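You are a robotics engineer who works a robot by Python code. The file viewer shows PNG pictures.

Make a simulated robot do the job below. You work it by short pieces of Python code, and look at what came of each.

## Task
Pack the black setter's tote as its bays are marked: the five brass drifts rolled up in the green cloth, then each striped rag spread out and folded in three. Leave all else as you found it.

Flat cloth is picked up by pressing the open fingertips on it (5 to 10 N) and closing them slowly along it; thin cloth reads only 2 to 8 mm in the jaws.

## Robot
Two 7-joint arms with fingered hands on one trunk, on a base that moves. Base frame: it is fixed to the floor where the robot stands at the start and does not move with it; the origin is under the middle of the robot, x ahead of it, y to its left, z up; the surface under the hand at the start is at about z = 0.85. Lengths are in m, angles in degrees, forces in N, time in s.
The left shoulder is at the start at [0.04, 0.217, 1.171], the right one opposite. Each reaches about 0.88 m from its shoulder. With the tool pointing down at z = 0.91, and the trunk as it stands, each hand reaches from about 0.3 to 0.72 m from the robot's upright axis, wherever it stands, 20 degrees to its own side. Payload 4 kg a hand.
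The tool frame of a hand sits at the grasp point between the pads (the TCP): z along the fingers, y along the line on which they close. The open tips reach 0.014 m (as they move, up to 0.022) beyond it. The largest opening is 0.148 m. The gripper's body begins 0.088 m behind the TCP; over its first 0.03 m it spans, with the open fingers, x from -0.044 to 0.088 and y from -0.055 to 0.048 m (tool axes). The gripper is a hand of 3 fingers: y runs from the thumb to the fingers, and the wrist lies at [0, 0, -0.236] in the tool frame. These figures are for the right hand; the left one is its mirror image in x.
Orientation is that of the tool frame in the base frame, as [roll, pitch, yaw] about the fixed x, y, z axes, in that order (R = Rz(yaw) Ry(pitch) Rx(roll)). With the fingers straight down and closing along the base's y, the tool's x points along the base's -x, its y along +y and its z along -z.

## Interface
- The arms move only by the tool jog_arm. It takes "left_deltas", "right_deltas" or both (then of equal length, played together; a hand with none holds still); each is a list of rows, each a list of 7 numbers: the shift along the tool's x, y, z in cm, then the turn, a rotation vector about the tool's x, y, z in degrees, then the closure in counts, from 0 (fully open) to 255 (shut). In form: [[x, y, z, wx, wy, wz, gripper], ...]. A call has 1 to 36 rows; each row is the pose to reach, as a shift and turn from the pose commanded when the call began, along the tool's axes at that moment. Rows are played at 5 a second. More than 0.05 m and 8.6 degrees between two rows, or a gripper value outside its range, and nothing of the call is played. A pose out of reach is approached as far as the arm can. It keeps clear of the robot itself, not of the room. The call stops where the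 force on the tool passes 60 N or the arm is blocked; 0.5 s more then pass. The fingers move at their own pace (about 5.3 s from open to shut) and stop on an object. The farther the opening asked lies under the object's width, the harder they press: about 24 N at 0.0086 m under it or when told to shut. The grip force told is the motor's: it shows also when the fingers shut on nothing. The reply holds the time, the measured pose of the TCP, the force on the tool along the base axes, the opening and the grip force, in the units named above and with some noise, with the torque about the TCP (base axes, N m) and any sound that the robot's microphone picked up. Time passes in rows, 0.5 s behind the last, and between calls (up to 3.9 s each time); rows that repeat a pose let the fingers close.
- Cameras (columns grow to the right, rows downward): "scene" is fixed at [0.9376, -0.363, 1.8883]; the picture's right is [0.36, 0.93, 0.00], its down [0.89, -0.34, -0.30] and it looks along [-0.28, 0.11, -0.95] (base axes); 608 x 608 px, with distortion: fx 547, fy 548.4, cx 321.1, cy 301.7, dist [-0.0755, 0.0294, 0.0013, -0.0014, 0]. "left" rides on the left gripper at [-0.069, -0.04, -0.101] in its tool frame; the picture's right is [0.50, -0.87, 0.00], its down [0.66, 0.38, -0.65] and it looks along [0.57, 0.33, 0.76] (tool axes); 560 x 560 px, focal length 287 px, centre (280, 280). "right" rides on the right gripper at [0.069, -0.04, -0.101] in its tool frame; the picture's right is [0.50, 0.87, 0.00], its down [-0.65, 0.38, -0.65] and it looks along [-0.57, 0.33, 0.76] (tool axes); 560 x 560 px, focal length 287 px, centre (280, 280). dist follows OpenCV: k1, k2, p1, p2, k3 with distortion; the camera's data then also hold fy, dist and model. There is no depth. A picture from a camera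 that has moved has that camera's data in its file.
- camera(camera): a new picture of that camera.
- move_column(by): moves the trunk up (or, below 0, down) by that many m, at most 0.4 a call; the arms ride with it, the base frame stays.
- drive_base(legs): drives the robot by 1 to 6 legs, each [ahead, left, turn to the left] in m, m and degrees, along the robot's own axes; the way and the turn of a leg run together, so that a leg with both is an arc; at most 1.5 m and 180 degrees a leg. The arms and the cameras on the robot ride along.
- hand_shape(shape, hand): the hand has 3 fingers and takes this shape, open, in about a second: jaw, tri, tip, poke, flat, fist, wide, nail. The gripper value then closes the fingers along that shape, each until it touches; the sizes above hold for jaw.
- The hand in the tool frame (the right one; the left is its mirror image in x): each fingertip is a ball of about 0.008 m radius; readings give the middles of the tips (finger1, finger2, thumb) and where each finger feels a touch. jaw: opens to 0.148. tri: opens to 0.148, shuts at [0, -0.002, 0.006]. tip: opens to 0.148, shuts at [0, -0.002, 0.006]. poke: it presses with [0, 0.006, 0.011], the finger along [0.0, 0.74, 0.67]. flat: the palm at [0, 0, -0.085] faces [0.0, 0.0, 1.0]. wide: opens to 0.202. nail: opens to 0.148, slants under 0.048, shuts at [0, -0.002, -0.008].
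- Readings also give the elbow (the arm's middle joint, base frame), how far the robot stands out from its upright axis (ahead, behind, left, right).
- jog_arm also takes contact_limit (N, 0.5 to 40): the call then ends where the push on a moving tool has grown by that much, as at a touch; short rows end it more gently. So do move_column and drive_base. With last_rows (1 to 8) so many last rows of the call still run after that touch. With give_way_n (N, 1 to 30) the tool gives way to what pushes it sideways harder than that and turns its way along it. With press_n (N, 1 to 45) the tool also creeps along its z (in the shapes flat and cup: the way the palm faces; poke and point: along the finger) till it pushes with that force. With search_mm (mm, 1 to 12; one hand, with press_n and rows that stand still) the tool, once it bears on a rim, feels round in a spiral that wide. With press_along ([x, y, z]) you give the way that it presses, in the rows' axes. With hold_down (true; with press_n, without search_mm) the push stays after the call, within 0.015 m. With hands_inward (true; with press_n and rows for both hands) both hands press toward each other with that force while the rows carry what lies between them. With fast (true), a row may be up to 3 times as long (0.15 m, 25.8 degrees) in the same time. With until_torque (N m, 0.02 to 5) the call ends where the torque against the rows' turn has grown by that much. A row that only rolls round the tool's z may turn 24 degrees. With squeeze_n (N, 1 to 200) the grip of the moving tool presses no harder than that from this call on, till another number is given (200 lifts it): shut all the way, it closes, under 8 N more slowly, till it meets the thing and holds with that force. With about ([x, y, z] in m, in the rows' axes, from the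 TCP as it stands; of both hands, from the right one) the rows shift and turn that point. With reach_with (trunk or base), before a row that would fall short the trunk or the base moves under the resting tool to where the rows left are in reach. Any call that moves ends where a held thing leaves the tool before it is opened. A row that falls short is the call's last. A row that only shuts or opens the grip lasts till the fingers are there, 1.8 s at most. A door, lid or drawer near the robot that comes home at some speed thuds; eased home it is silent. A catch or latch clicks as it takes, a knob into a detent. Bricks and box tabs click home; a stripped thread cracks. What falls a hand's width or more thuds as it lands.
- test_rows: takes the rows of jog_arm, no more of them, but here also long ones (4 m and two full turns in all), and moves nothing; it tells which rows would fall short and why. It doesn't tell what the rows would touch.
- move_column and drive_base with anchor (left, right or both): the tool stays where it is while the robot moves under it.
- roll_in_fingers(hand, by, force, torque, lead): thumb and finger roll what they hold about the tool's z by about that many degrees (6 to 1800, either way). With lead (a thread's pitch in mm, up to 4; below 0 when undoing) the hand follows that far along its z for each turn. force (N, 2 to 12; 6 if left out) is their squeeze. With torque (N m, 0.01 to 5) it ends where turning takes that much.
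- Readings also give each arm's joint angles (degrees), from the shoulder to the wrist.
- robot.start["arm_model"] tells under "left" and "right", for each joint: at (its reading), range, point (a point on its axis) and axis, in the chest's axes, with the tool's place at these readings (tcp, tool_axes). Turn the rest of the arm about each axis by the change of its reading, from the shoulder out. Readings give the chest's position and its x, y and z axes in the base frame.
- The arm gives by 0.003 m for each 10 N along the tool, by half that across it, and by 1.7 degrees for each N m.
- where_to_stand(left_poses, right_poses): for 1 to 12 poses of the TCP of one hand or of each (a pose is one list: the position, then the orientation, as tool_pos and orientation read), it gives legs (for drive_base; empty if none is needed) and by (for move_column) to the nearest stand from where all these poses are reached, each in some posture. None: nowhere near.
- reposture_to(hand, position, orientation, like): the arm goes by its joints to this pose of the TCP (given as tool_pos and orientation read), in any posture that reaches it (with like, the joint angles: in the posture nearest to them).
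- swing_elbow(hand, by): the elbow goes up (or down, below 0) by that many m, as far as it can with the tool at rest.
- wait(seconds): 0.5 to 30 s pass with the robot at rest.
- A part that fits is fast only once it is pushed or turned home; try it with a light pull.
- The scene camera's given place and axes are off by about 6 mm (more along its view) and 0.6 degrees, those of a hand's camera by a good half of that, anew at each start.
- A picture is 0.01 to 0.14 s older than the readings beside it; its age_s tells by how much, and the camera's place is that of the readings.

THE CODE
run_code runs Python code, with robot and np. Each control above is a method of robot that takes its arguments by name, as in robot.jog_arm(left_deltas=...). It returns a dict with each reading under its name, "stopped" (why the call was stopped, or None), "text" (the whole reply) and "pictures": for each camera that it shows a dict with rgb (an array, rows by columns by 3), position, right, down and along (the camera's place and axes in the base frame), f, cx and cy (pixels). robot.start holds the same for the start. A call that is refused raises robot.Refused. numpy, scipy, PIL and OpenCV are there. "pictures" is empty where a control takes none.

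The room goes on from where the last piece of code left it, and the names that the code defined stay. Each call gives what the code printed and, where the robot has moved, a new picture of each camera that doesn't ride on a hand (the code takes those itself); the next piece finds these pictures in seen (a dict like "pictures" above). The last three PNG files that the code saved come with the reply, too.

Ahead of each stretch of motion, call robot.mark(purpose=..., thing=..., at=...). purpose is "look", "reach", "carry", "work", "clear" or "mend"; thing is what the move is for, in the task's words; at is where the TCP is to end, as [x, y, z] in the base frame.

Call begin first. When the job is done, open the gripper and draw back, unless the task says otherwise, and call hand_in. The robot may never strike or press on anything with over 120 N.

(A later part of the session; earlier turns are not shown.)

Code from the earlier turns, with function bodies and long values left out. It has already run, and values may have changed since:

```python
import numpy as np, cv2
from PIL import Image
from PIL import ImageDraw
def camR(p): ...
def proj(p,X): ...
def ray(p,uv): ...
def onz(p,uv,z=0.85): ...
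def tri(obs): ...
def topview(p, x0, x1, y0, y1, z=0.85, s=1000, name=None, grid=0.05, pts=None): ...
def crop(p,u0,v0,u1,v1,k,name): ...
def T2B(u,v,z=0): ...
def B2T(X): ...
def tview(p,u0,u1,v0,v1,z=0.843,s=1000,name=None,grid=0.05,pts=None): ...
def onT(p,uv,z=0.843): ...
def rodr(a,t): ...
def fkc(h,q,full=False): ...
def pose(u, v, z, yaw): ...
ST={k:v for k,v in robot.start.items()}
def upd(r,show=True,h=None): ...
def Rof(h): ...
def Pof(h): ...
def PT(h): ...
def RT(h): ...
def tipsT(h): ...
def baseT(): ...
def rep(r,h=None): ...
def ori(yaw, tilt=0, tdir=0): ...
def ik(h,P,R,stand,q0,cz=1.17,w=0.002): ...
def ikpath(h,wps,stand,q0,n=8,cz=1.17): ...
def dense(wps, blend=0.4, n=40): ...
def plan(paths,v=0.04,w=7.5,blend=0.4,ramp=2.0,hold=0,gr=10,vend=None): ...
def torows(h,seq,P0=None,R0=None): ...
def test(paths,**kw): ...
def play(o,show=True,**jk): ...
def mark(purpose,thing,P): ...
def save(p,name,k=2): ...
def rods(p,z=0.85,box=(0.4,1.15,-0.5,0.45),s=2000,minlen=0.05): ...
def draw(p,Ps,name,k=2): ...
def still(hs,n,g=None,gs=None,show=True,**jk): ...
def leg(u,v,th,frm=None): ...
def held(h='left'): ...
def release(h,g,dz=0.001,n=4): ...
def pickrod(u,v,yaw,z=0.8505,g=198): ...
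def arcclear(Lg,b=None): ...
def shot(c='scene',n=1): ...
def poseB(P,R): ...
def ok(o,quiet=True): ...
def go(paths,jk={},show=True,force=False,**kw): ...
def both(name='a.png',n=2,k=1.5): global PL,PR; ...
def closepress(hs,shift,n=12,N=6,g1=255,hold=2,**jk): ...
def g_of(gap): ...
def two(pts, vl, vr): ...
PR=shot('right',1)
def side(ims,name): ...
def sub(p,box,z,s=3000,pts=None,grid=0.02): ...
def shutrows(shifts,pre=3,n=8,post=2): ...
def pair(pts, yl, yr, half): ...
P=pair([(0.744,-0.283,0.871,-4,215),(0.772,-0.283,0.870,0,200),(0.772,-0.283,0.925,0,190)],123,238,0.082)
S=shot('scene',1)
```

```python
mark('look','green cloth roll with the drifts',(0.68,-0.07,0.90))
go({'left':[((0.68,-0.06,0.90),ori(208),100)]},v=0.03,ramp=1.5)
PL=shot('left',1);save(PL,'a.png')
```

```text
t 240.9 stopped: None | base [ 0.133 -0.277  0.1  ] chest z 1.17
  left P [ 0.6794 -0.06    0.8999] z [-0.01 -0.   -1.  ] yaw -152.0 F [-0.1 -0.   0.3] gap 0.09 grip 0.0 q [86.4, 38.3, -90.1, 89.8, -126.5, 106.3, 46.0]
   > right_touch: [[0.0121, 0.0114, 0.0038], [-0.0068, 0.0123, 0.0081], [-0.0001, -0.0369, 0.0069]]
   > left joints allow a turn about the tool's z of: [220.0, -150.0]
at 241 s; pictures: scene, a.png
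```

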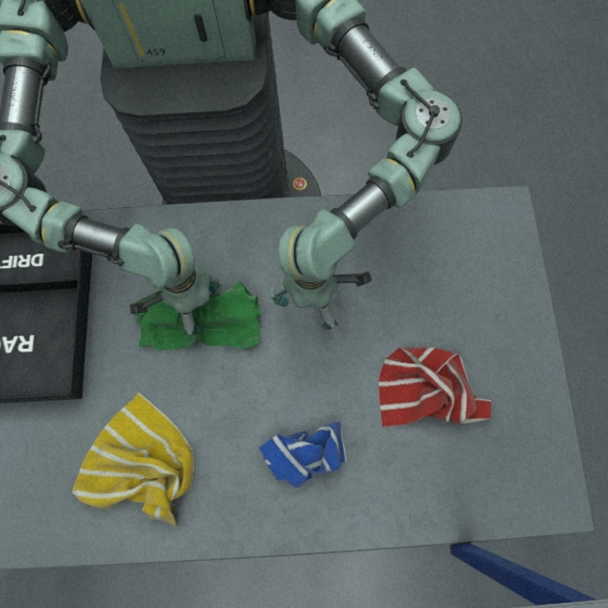

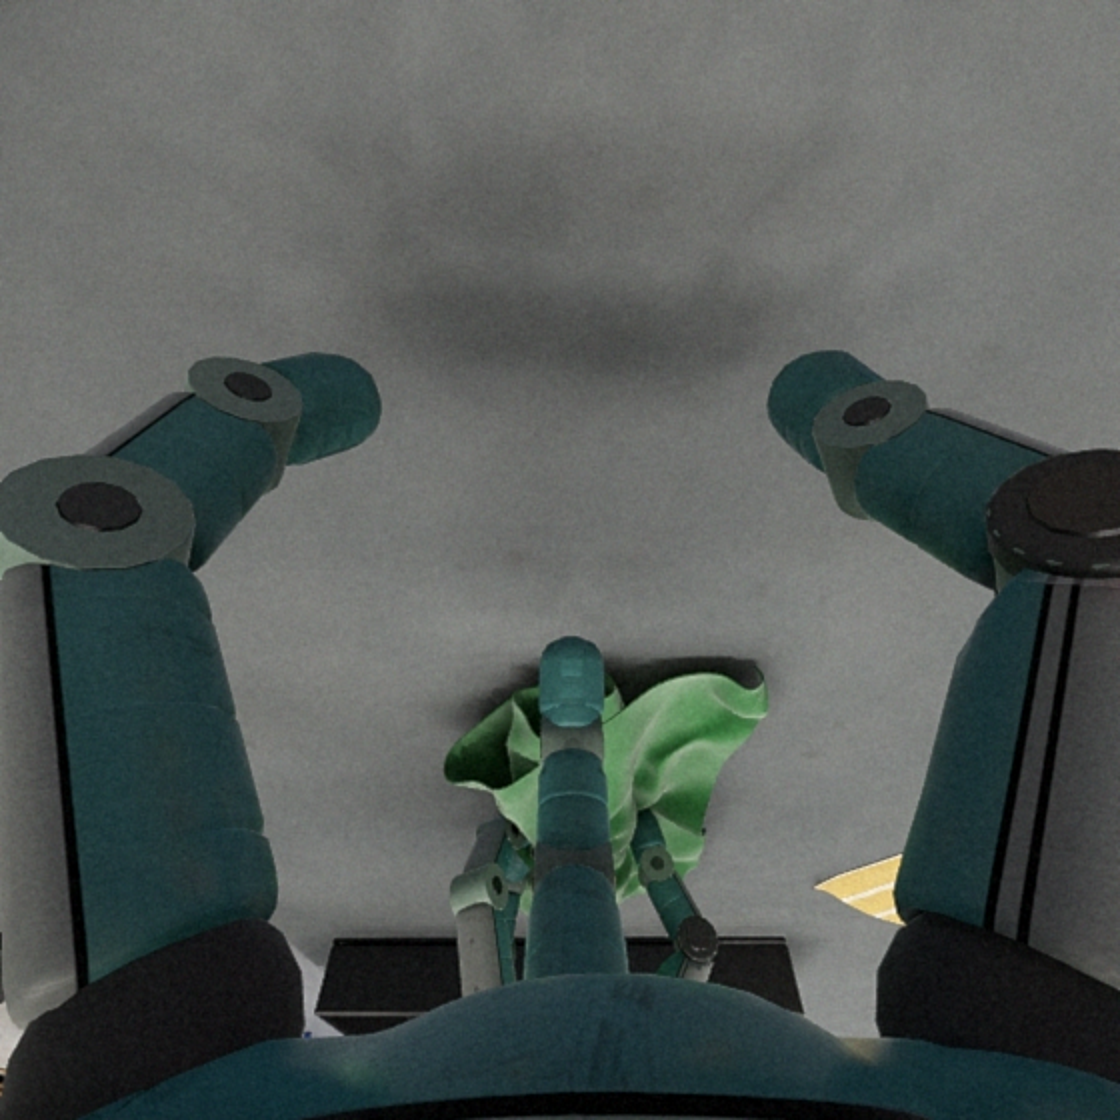

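```python
mark('carry','green cloth roll with the drifts',(0.535,-0.68,0.87))
P=PT('right')
go({'right':[((P[0],P[1],0.888),RT('right'),255)]},v=0.004,ramp=1.5,hold=3)
print(ST['right_fingertips'],ST['right_ft_torque'])
both(n=1)
```

```text
t 244.2 stopped: None | base [ 0.133 -0.277  0.1  ] chest z 1.17
  right P [ 0.6625 -0.282   0.8869] z [ 0.    0.01 -1.  ] yaw 176.5 F [ 1.  -0.2  7.4] gap 0.025 grip 24.4 q [85.7, 10.8, -91.6, 81.6, -127.1, 104.6, 41.5]
   > left_mean force: [-0.54, 0.38, 0.44]
   > right_mean force: [0.74, -0.52, 3.85]
   > right joints allow a turn about the tool's z of: [150.0, -220.0]
[[0.0115, 0.0036, 0.0011], [-0.0039, 0.0032, -0.0001], [-0.0003, -0.0141, 0.0027]] [-0.05, -0.15, 0.02]
at 244 s; pictures: scene, a.png
```

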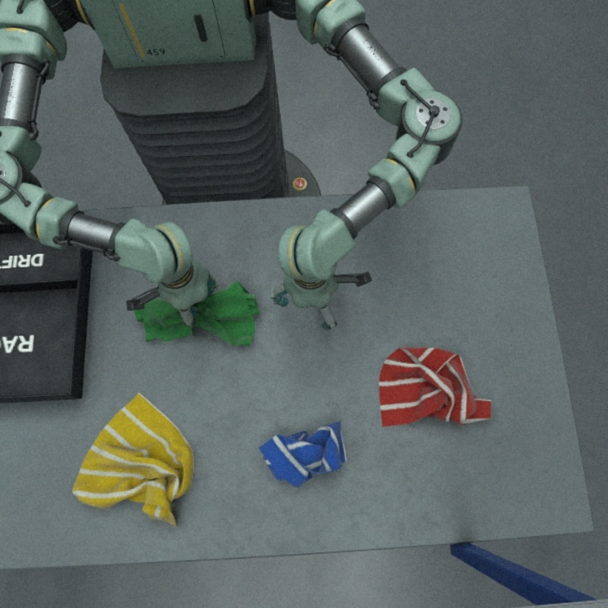

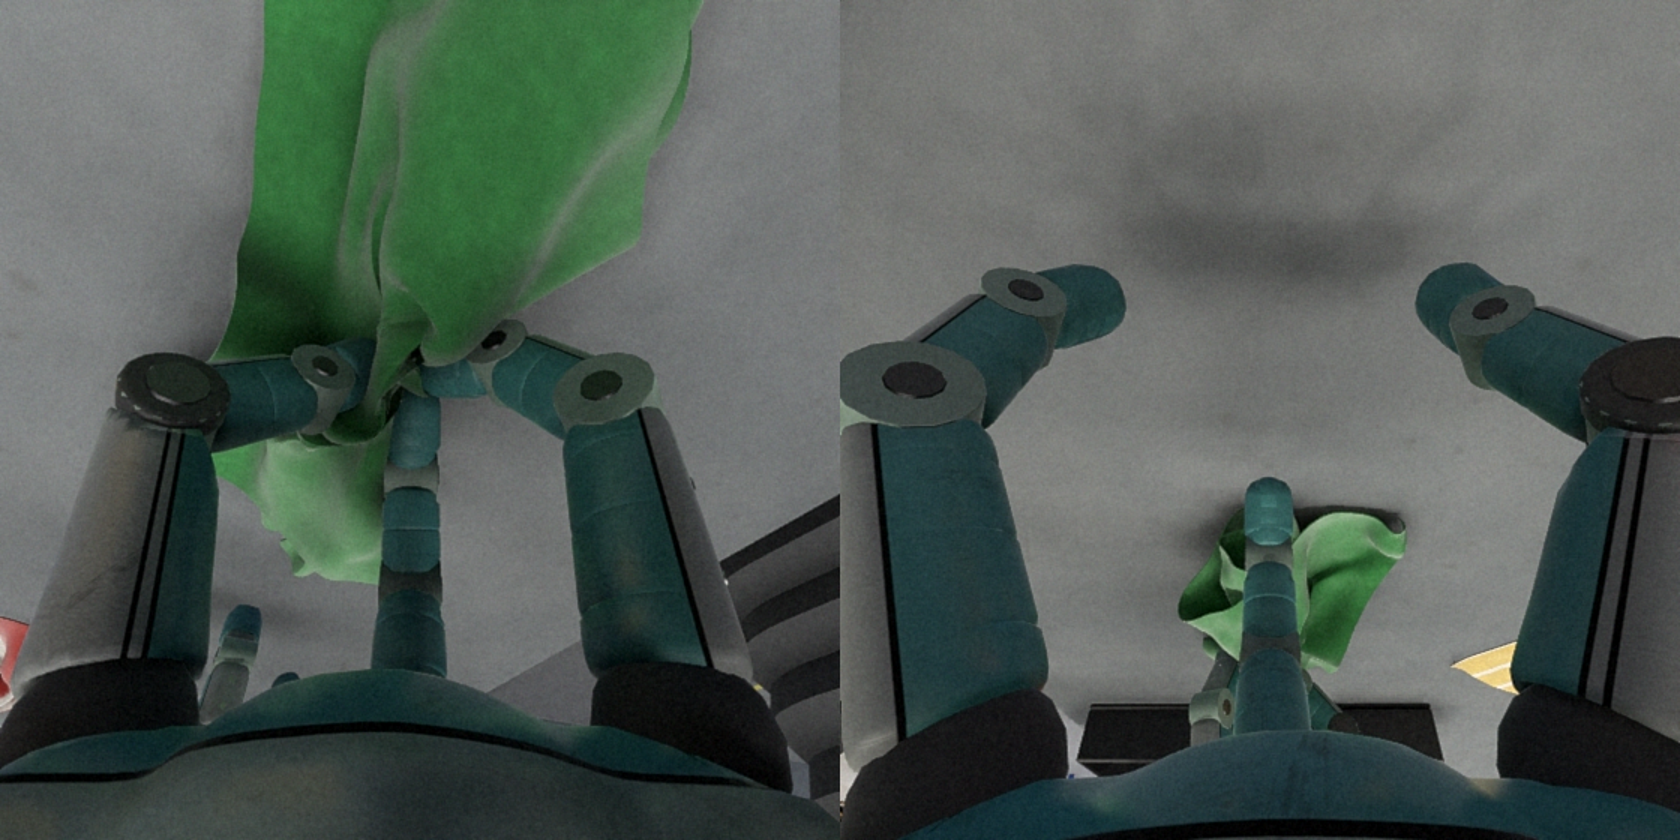

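```python
P=PT('right')
go({'right':[((P[0],P[1],0.912),RT('right'),255)]},v=0.004,ramp=1.5,hold=3)
print(ST['right_fingertips'],ST['right_ft_torque'])
both(n=1)
```

```text
t 246.7 stopped: None | base [ 0.133 -0.277  0.1  ] chest z 1.17
  right P [ 0.6622 -0.2823  0.9068] z [-0.  0. -1.] yaw 176.5 F [-0.  -0.9 -1.7] gap 0.0198 grip 23.8 q [87.9, 10.9, -91.3, 81.9, -125.6, 106.4, 40.8]
   > left_mean force: [-0.76, 0.24, 0.11]
   > right_mean force: [-0.34, -0.74, -1.76]
   > right joints allow a turn about the tool's z of: [150.0, -220.0]
[[0.0106, 0.0015, 0.0021], [-0.0044, 0.0018, 0.001], [0.0002, -0.0128, 0.0022]] [0.15, -0.05, -0.03]
at 247 s; pictures: scene, a.png
```

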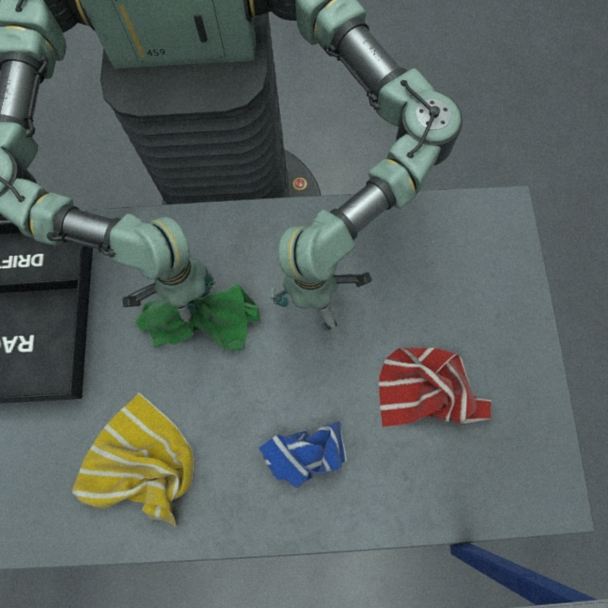

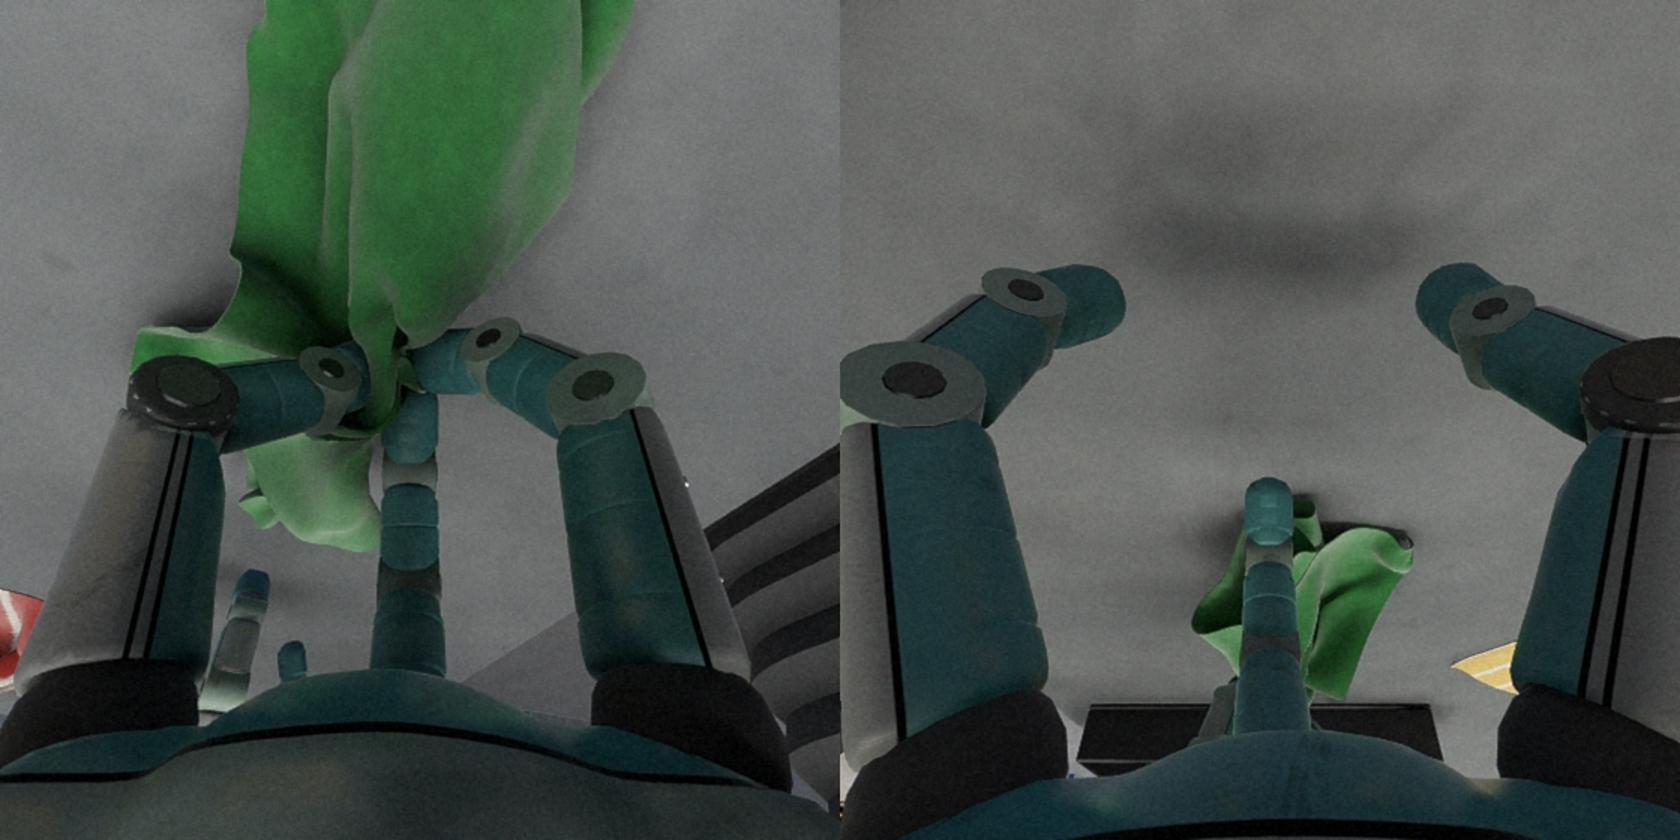

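```python
P=PT('right')
go({'right':[((P[0],P[1],0.923),RT('right'),255)]},v=0.003,ramp=1.5,hold=3)
print(ST['right_fingertips'],ST['right_ft_torque'])
both(n=1)
```

```text
t 253.7 stopped: None | base [ 0.133 -0.277  0.1  ] chest z 1.17
  right P [ 0.6616 -0.2823  0.9225] z [-0.  0. -1.] yaw 176.5 F [ 0.4 -0.3 -1.9] gap 0.0198 grip 23.5 q [89.5, 11.0, -91.0, 82.3, -124.6, 107.6, 40.4]
   > left_mean force: [-0.79, 0.2, 0.11]
   > right_mean force: [0.15, -0.37, -2.01]
   > right joints allow a turn about the tool's z of: [150.0, -210.0]
[[0.0106, 0.0015, 0.0021], [-0.0044, 0.0018, 0.001], [0.0002, -0.0128, 0.0022]] [0.1, -0.05, 0.02]
at 254 s; pictures: scene, a.png
```

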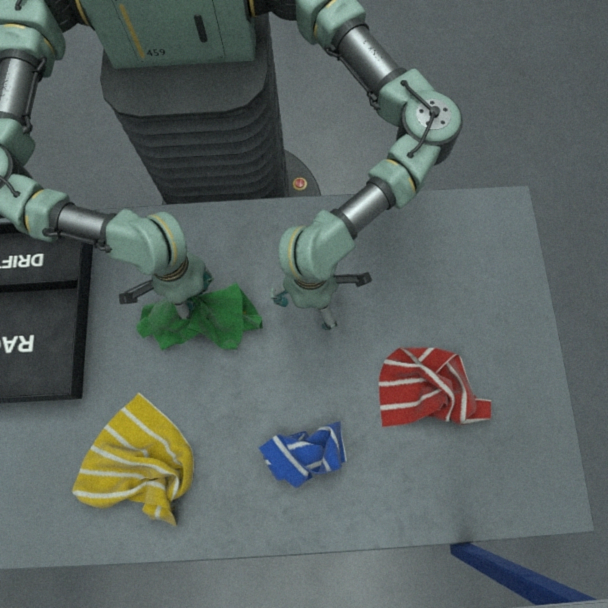

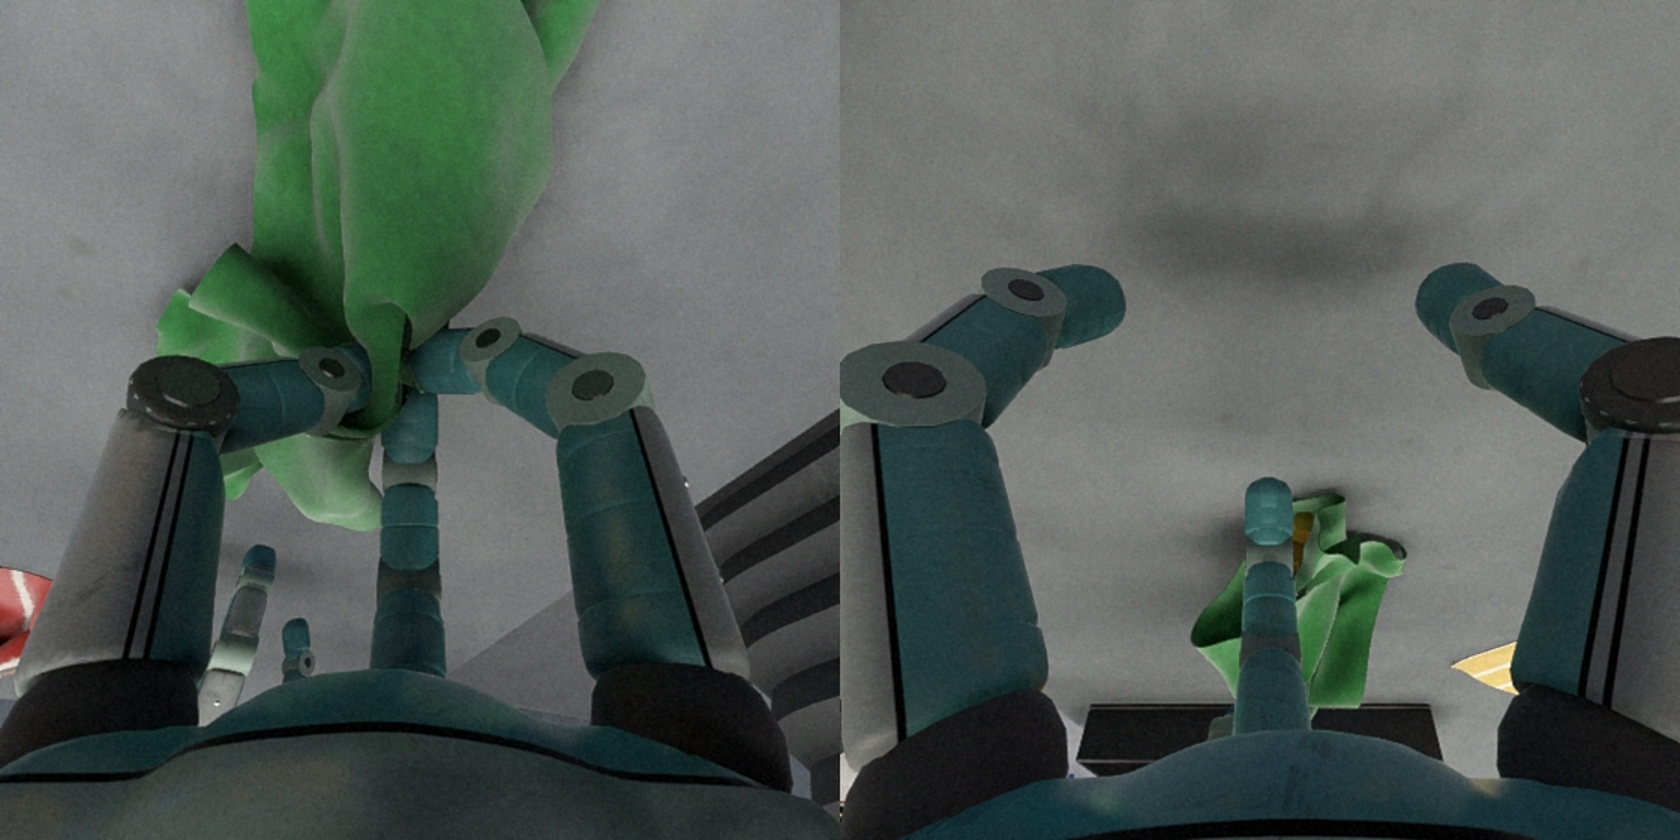

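```python
S=shot('scene',3);tview(S,0.56,0.82,-0.46,-0.12,z=0.86,s=3200,name='c.png',grid=0.02)
crop(PL,200,300,420,500,5,'a.png')
```

```text
at 259 s; pictures: c.png, a.png
```

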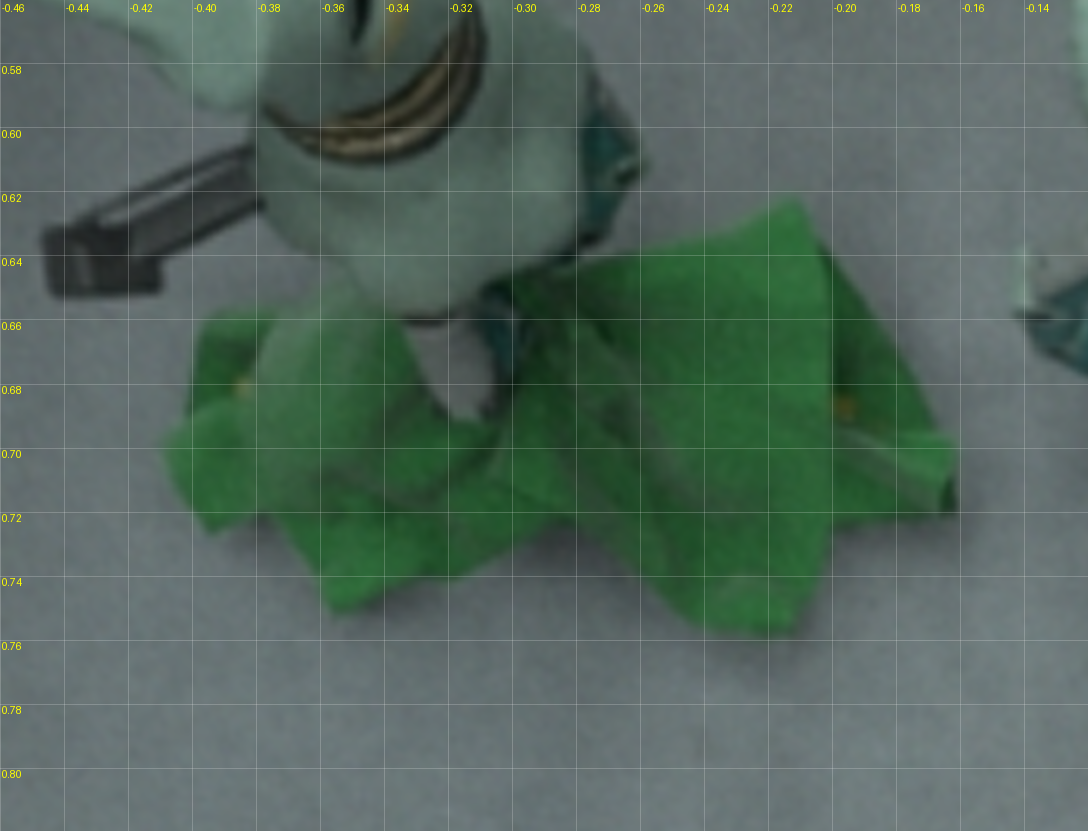

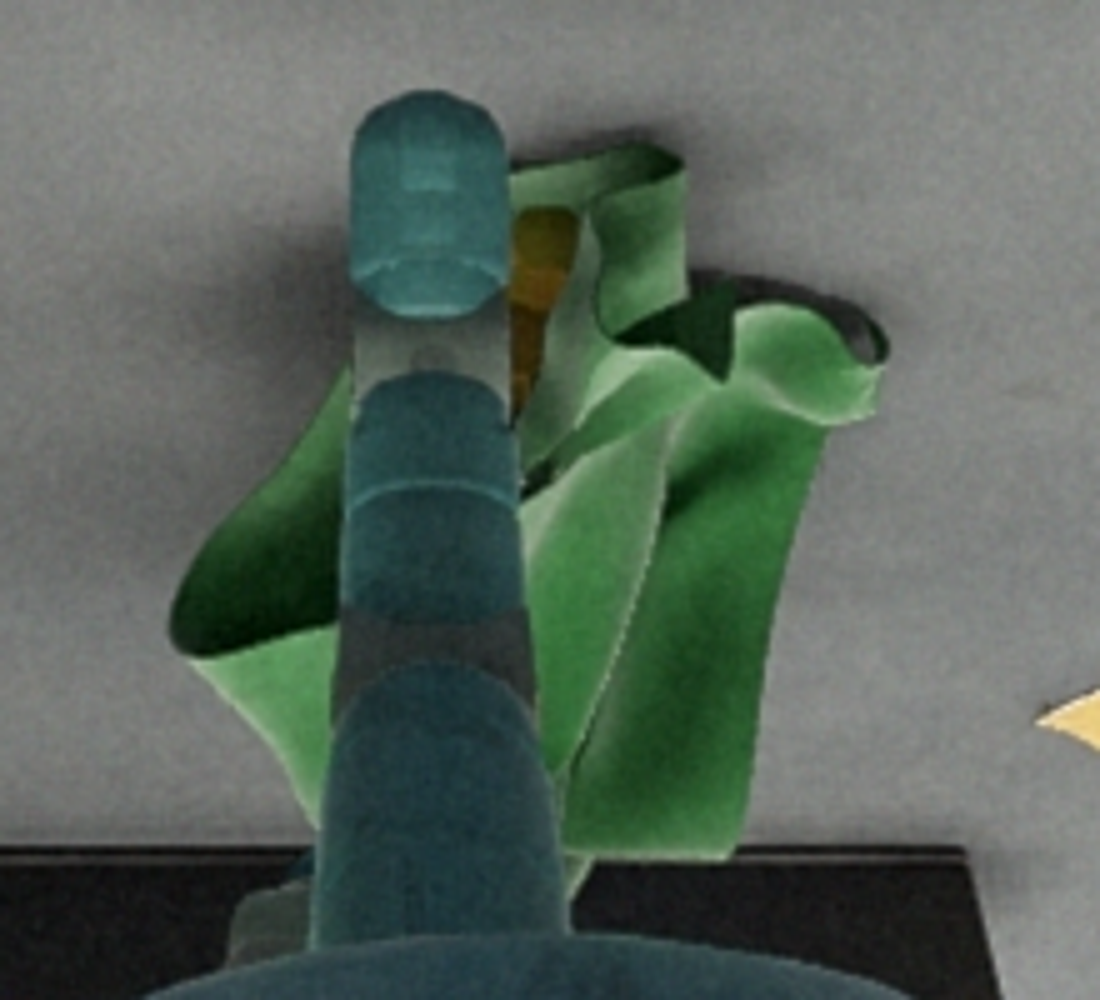

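```python
mark('look','green cloth roll with the drifts',(0.68,-0.10,0.895))
go({'left':[((0.68,-0.105,0.897),ori(208,30,270),60)]},v=0.02,ramp=1.5)
PL=shot('left',2);save(PL,'a.png')
```

```text
t 261.2 stopped: None | base [ 0.133 -0.277  0.1  ] chest z 1.1701
  left P [ 0.6805 -0.1054  0.8973] z [ 0.   -0.5  -0.87] yaw -155.2 F [-0.8 -1.1  0.7] gap 0.1131 grip 0.1 q [71.4, 44.2, -71.4, 87.7, -107.2, 89.4, 40.4]
   > left joints allow a turn about the tool's z of: [210.0, -160.0]
at 262 s; pictures: scene, a.png
```

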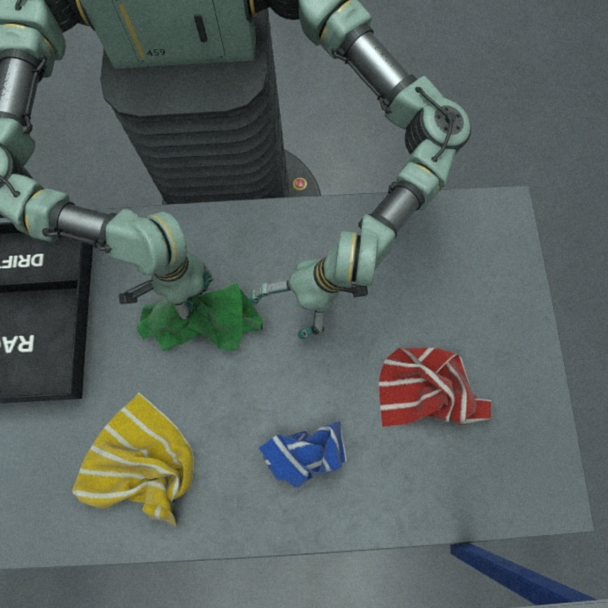

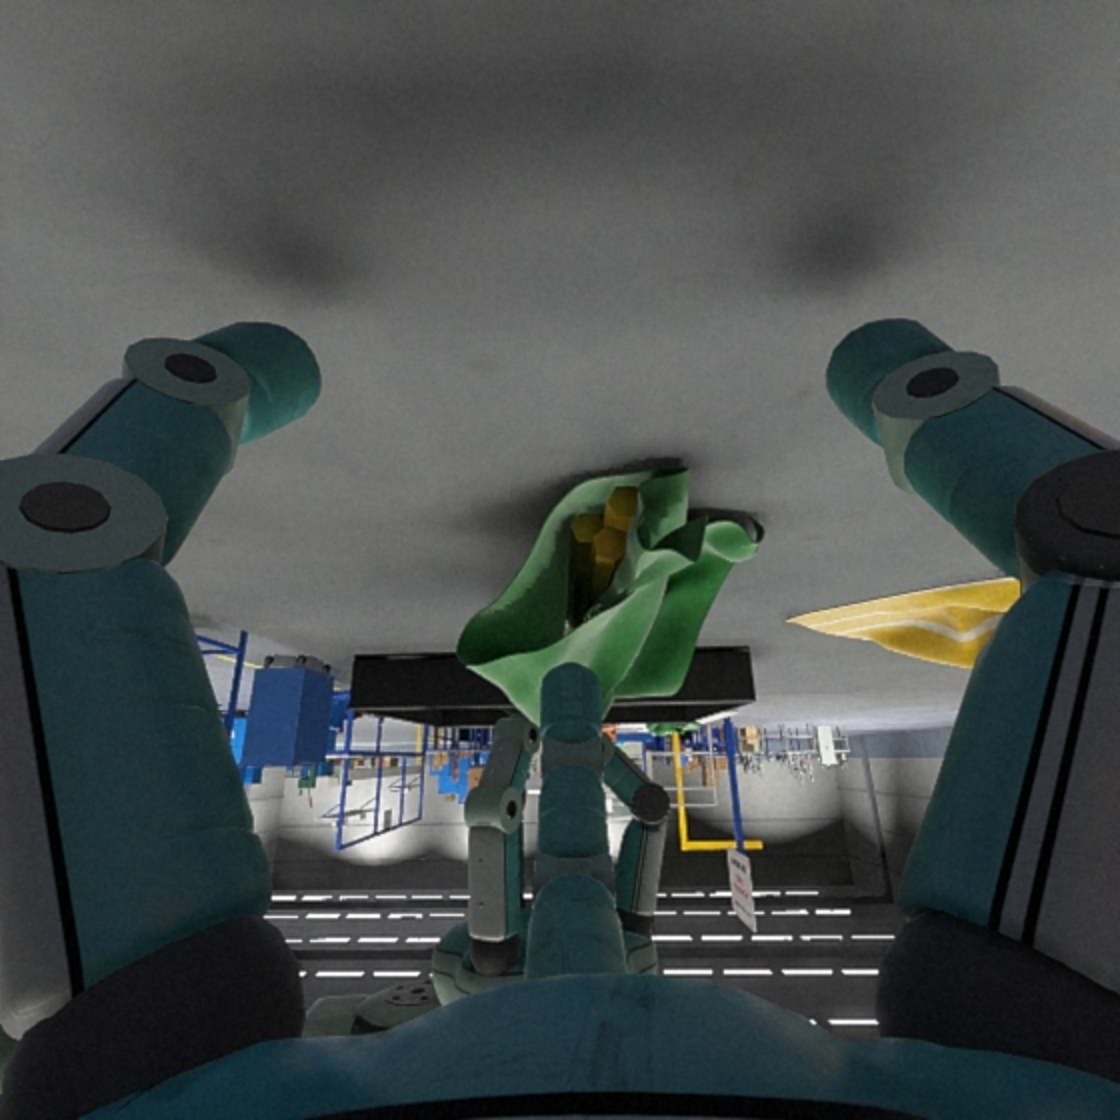

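```python
PL=shot('left',4)
im=PL['rgb'][205:375,215:395][::-1,::-1].astype(float)/255
Image.fromarray((np.clip(im*1.5,0,1)**0.7*255).astype(np.uint8)).resize((1260,1190),Image.BICUBIC).save('a.png')
for uv in [(311,250),(293,264),(303,272)]:
    d=B2T(ray(PL,uv)[0]);c=B2T(PL['position']);print([(c+d*(v-c[1])/d[1]).round(3) for v in (-0.18,-0.19,-0.2)])
```

```text
[array([ 0.702, -0.18 ,  0.855]), array([ 0.703, -0.19 ,  0.85 ]), array([ 0.704, -0.2  ,  0.845])]
[array([ 0.688, -0.18 ,  0.865]), array([ 0.688, -0.19 ,  0.861]), array([ 0.688, -0.2  ,  0.857])]
[array([ 0.695, -0.18 ,  0.872]), array([ 0.696, -0.19 ,  0.868]), array([ 0.696, -0.2  ,  0.864])]
at 267 s; pictures: a.png
```

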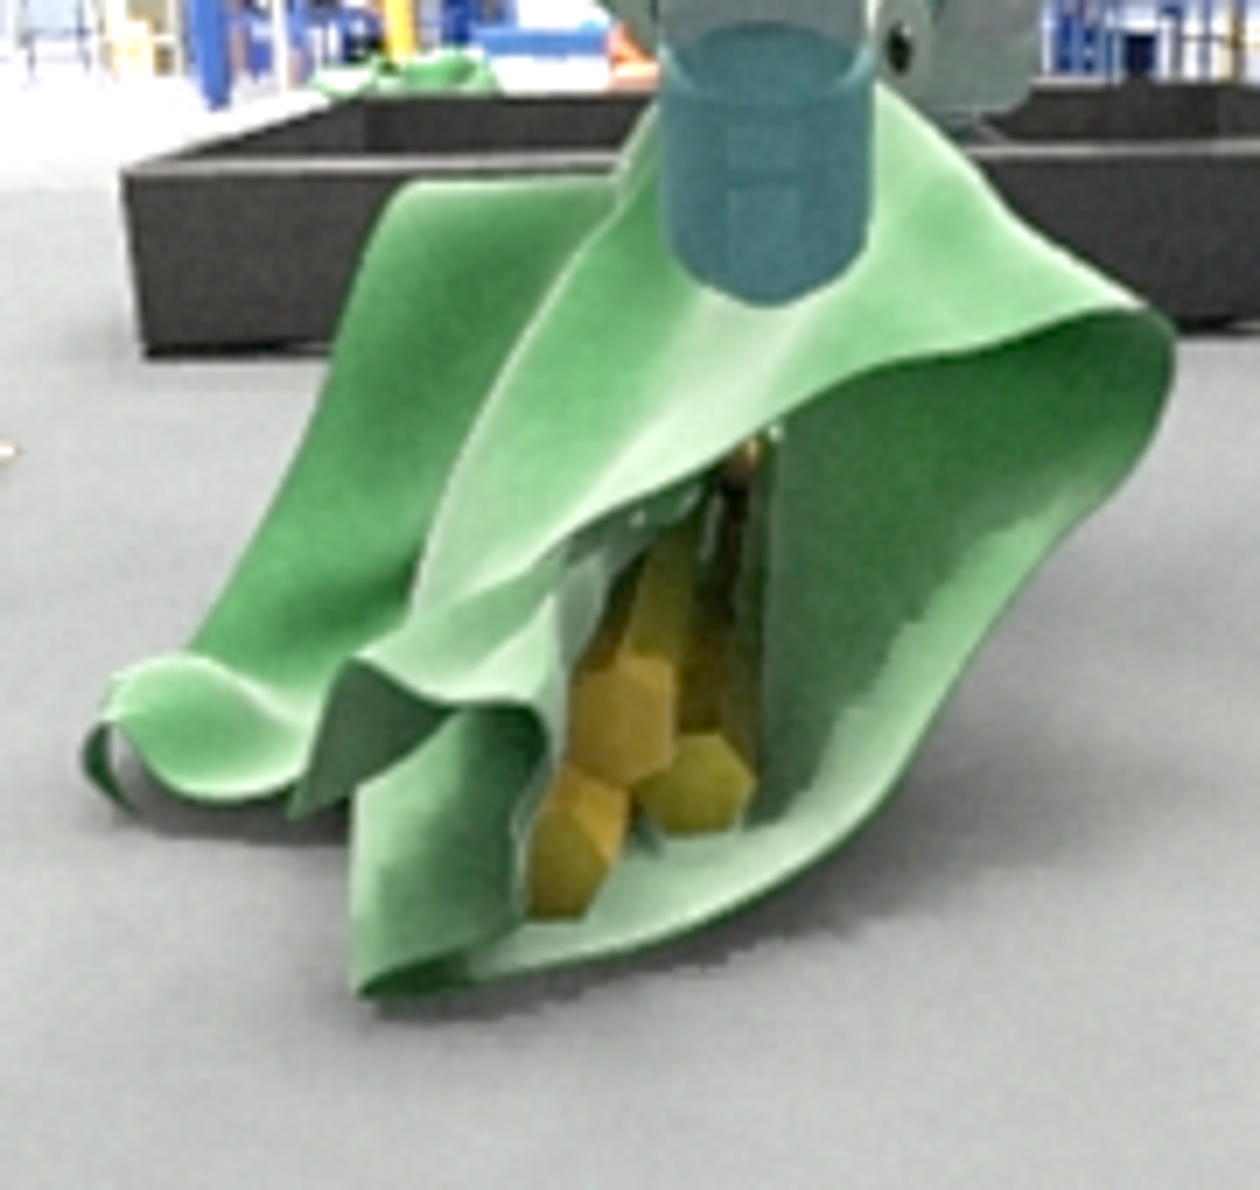

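```python
mark('mend','green cloth',(0.71,-0.283,0.90))
go({'right':[((0.70,-0.283,0.912),ori(176.5),255),((0.725,-0.283,0.893),ori(176.5),255),((0.727,-0.283,0.893),ori(176.5),170),((0.75,-0.36,0.96),ori(200),150)],
    'left':[((0.68,-0.105,0.897),RT('left'),60),((0.68,-0.105,0.897),RT('left'),60),((0.69,-0.10,0.90),RT('left'),100),((0.72,-0.10,0.93),ori(195,15,270),150)]},v=[0.01,0.008,0.01,0.025],ramp=1.5,blend=0.2)
both(n=1)
S=shot('scene',3);tview(S,0.56,0.85,-0.46,-0.12,z=0.86,s=3200,name='c.png',grid=0.02)
```

```text
t 272.4 stopped: None | base [ 0.133 -0.277  0.1  ] chest z 1.17
  left P [ 0.7194 -0.1     0.9298] z [-0.   -0.26 -0.97] yaw -165.4 F [-1.  -0.4  0.6] gap 0.0592 grip 0.1 q [85.0, 35.8, -82.6, 78.4, -114.8, 100.2, 26.2]
  right P [ 0.7503 -0.3599  0.9609] z [-0.  0. -1.] yaw -160.1 F [ 0.2 -0.4  0.6] gap 0.0588 grip 0.0 q [96.1, 12.4, -96.8, 60.8, -116.1, 106.6, -6.0]
   > left joints allow a turn about the tool's z of: [200.0, -170.0]
   > right joints allow a turn about the tool's z of: [200.0, -160.0]
at 275 s; pictures: scene, a.png, c.png
```

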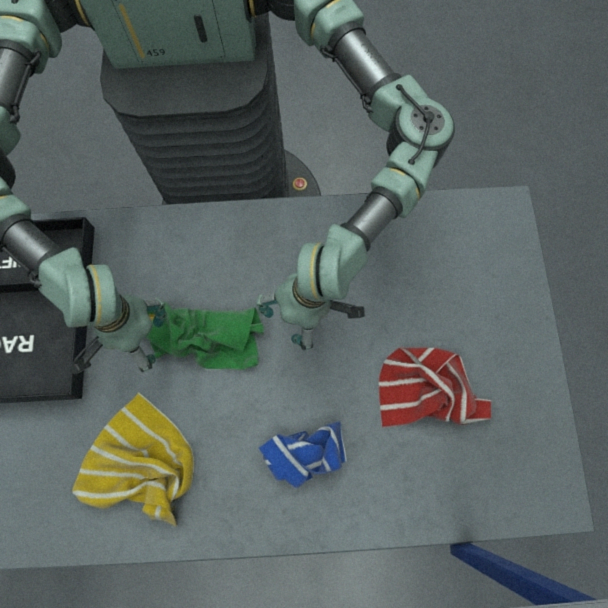

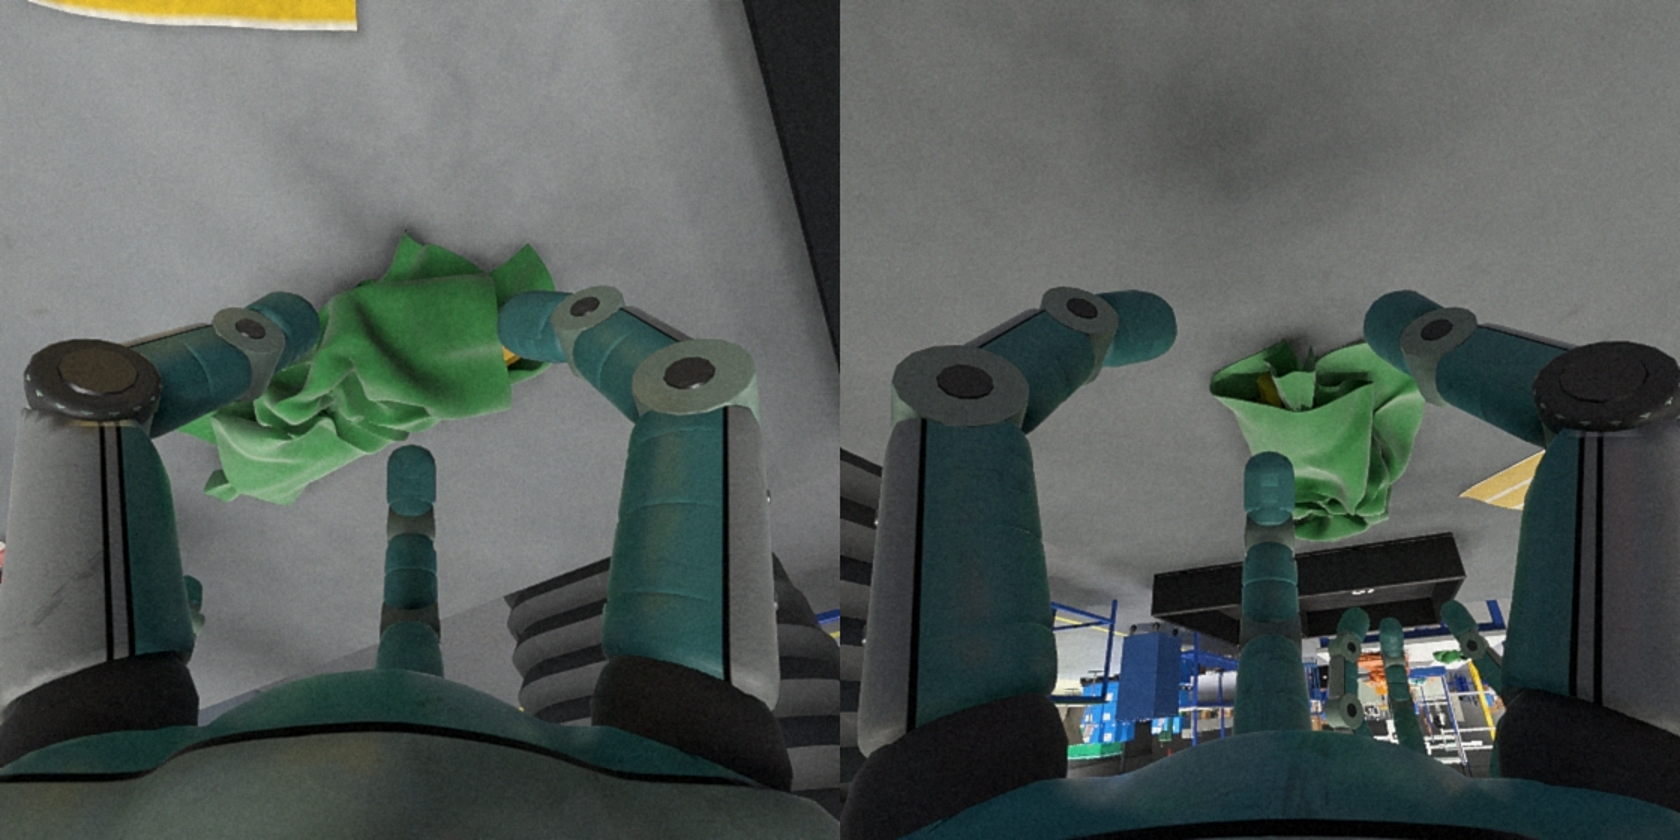

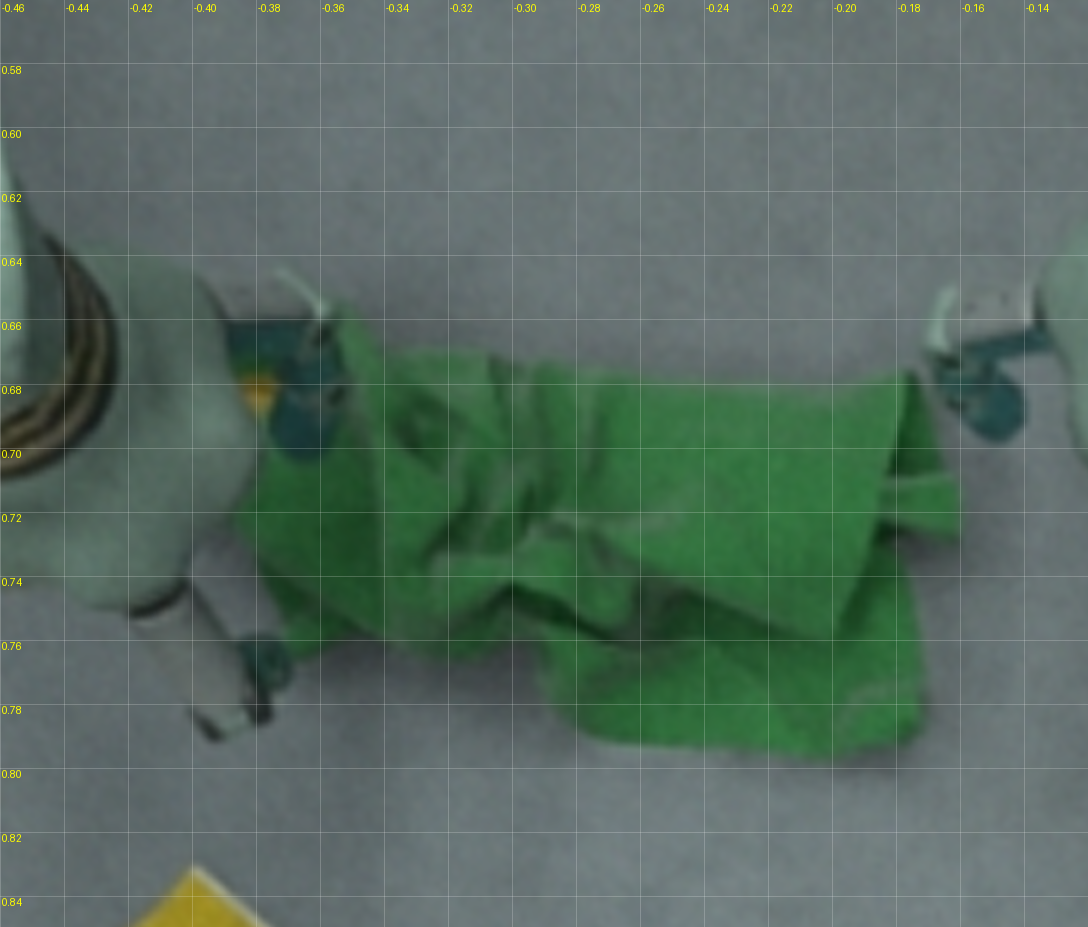

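```python
PR=shot('right',4);PL=shot('left',4)
def enh(p,u0,v0,u1,v1,k,name,flip=False,gain=1.3,grid=20):
    im=p['rgb'][v0:v1,u0:u1].astype(float)/255;im=(np.clip(im*gain,0,1)**0.9*255).astype(np.uint8)
    I=Image.fromarray(im).resize((int((u1-u0)*k),int((v1-v0)*k)),Image.BICUBIC)
    if flip: I=I.rotate(180)
    D=ImageDraw.Draw(I,'RGBA')
    for g in range(-(-u0//grid)*grid,u1,grid):
        x=(g+.5-u0)*k;x=I.width-x if flip else x;D.line([(x,0),(x,8)],fill=(255,255,0));D.text((x+2,8),str(g),fill=(255,255,0))
    for g in range(-(-v0//grid)*grid,v1,grid):
        y=(g+.5-v0)*k;y=I.height-y if flip else y;D.line([(0,y),(8,y)],fill=(255,255,0));D.text((10,y-5),str(g),fill=(255,255,0))
    I.save(name)
enh(PR,100,130,400,350,4.5,'a.png');enh(PL,230,200,420,380,6,'b.png')
side([sub(PR,(0.64,0.82,-0.44,-0.14),0.856,s=4000)],'c.png')
```

```text
at 276 s; pictures: a.png, b.png, c.png
```

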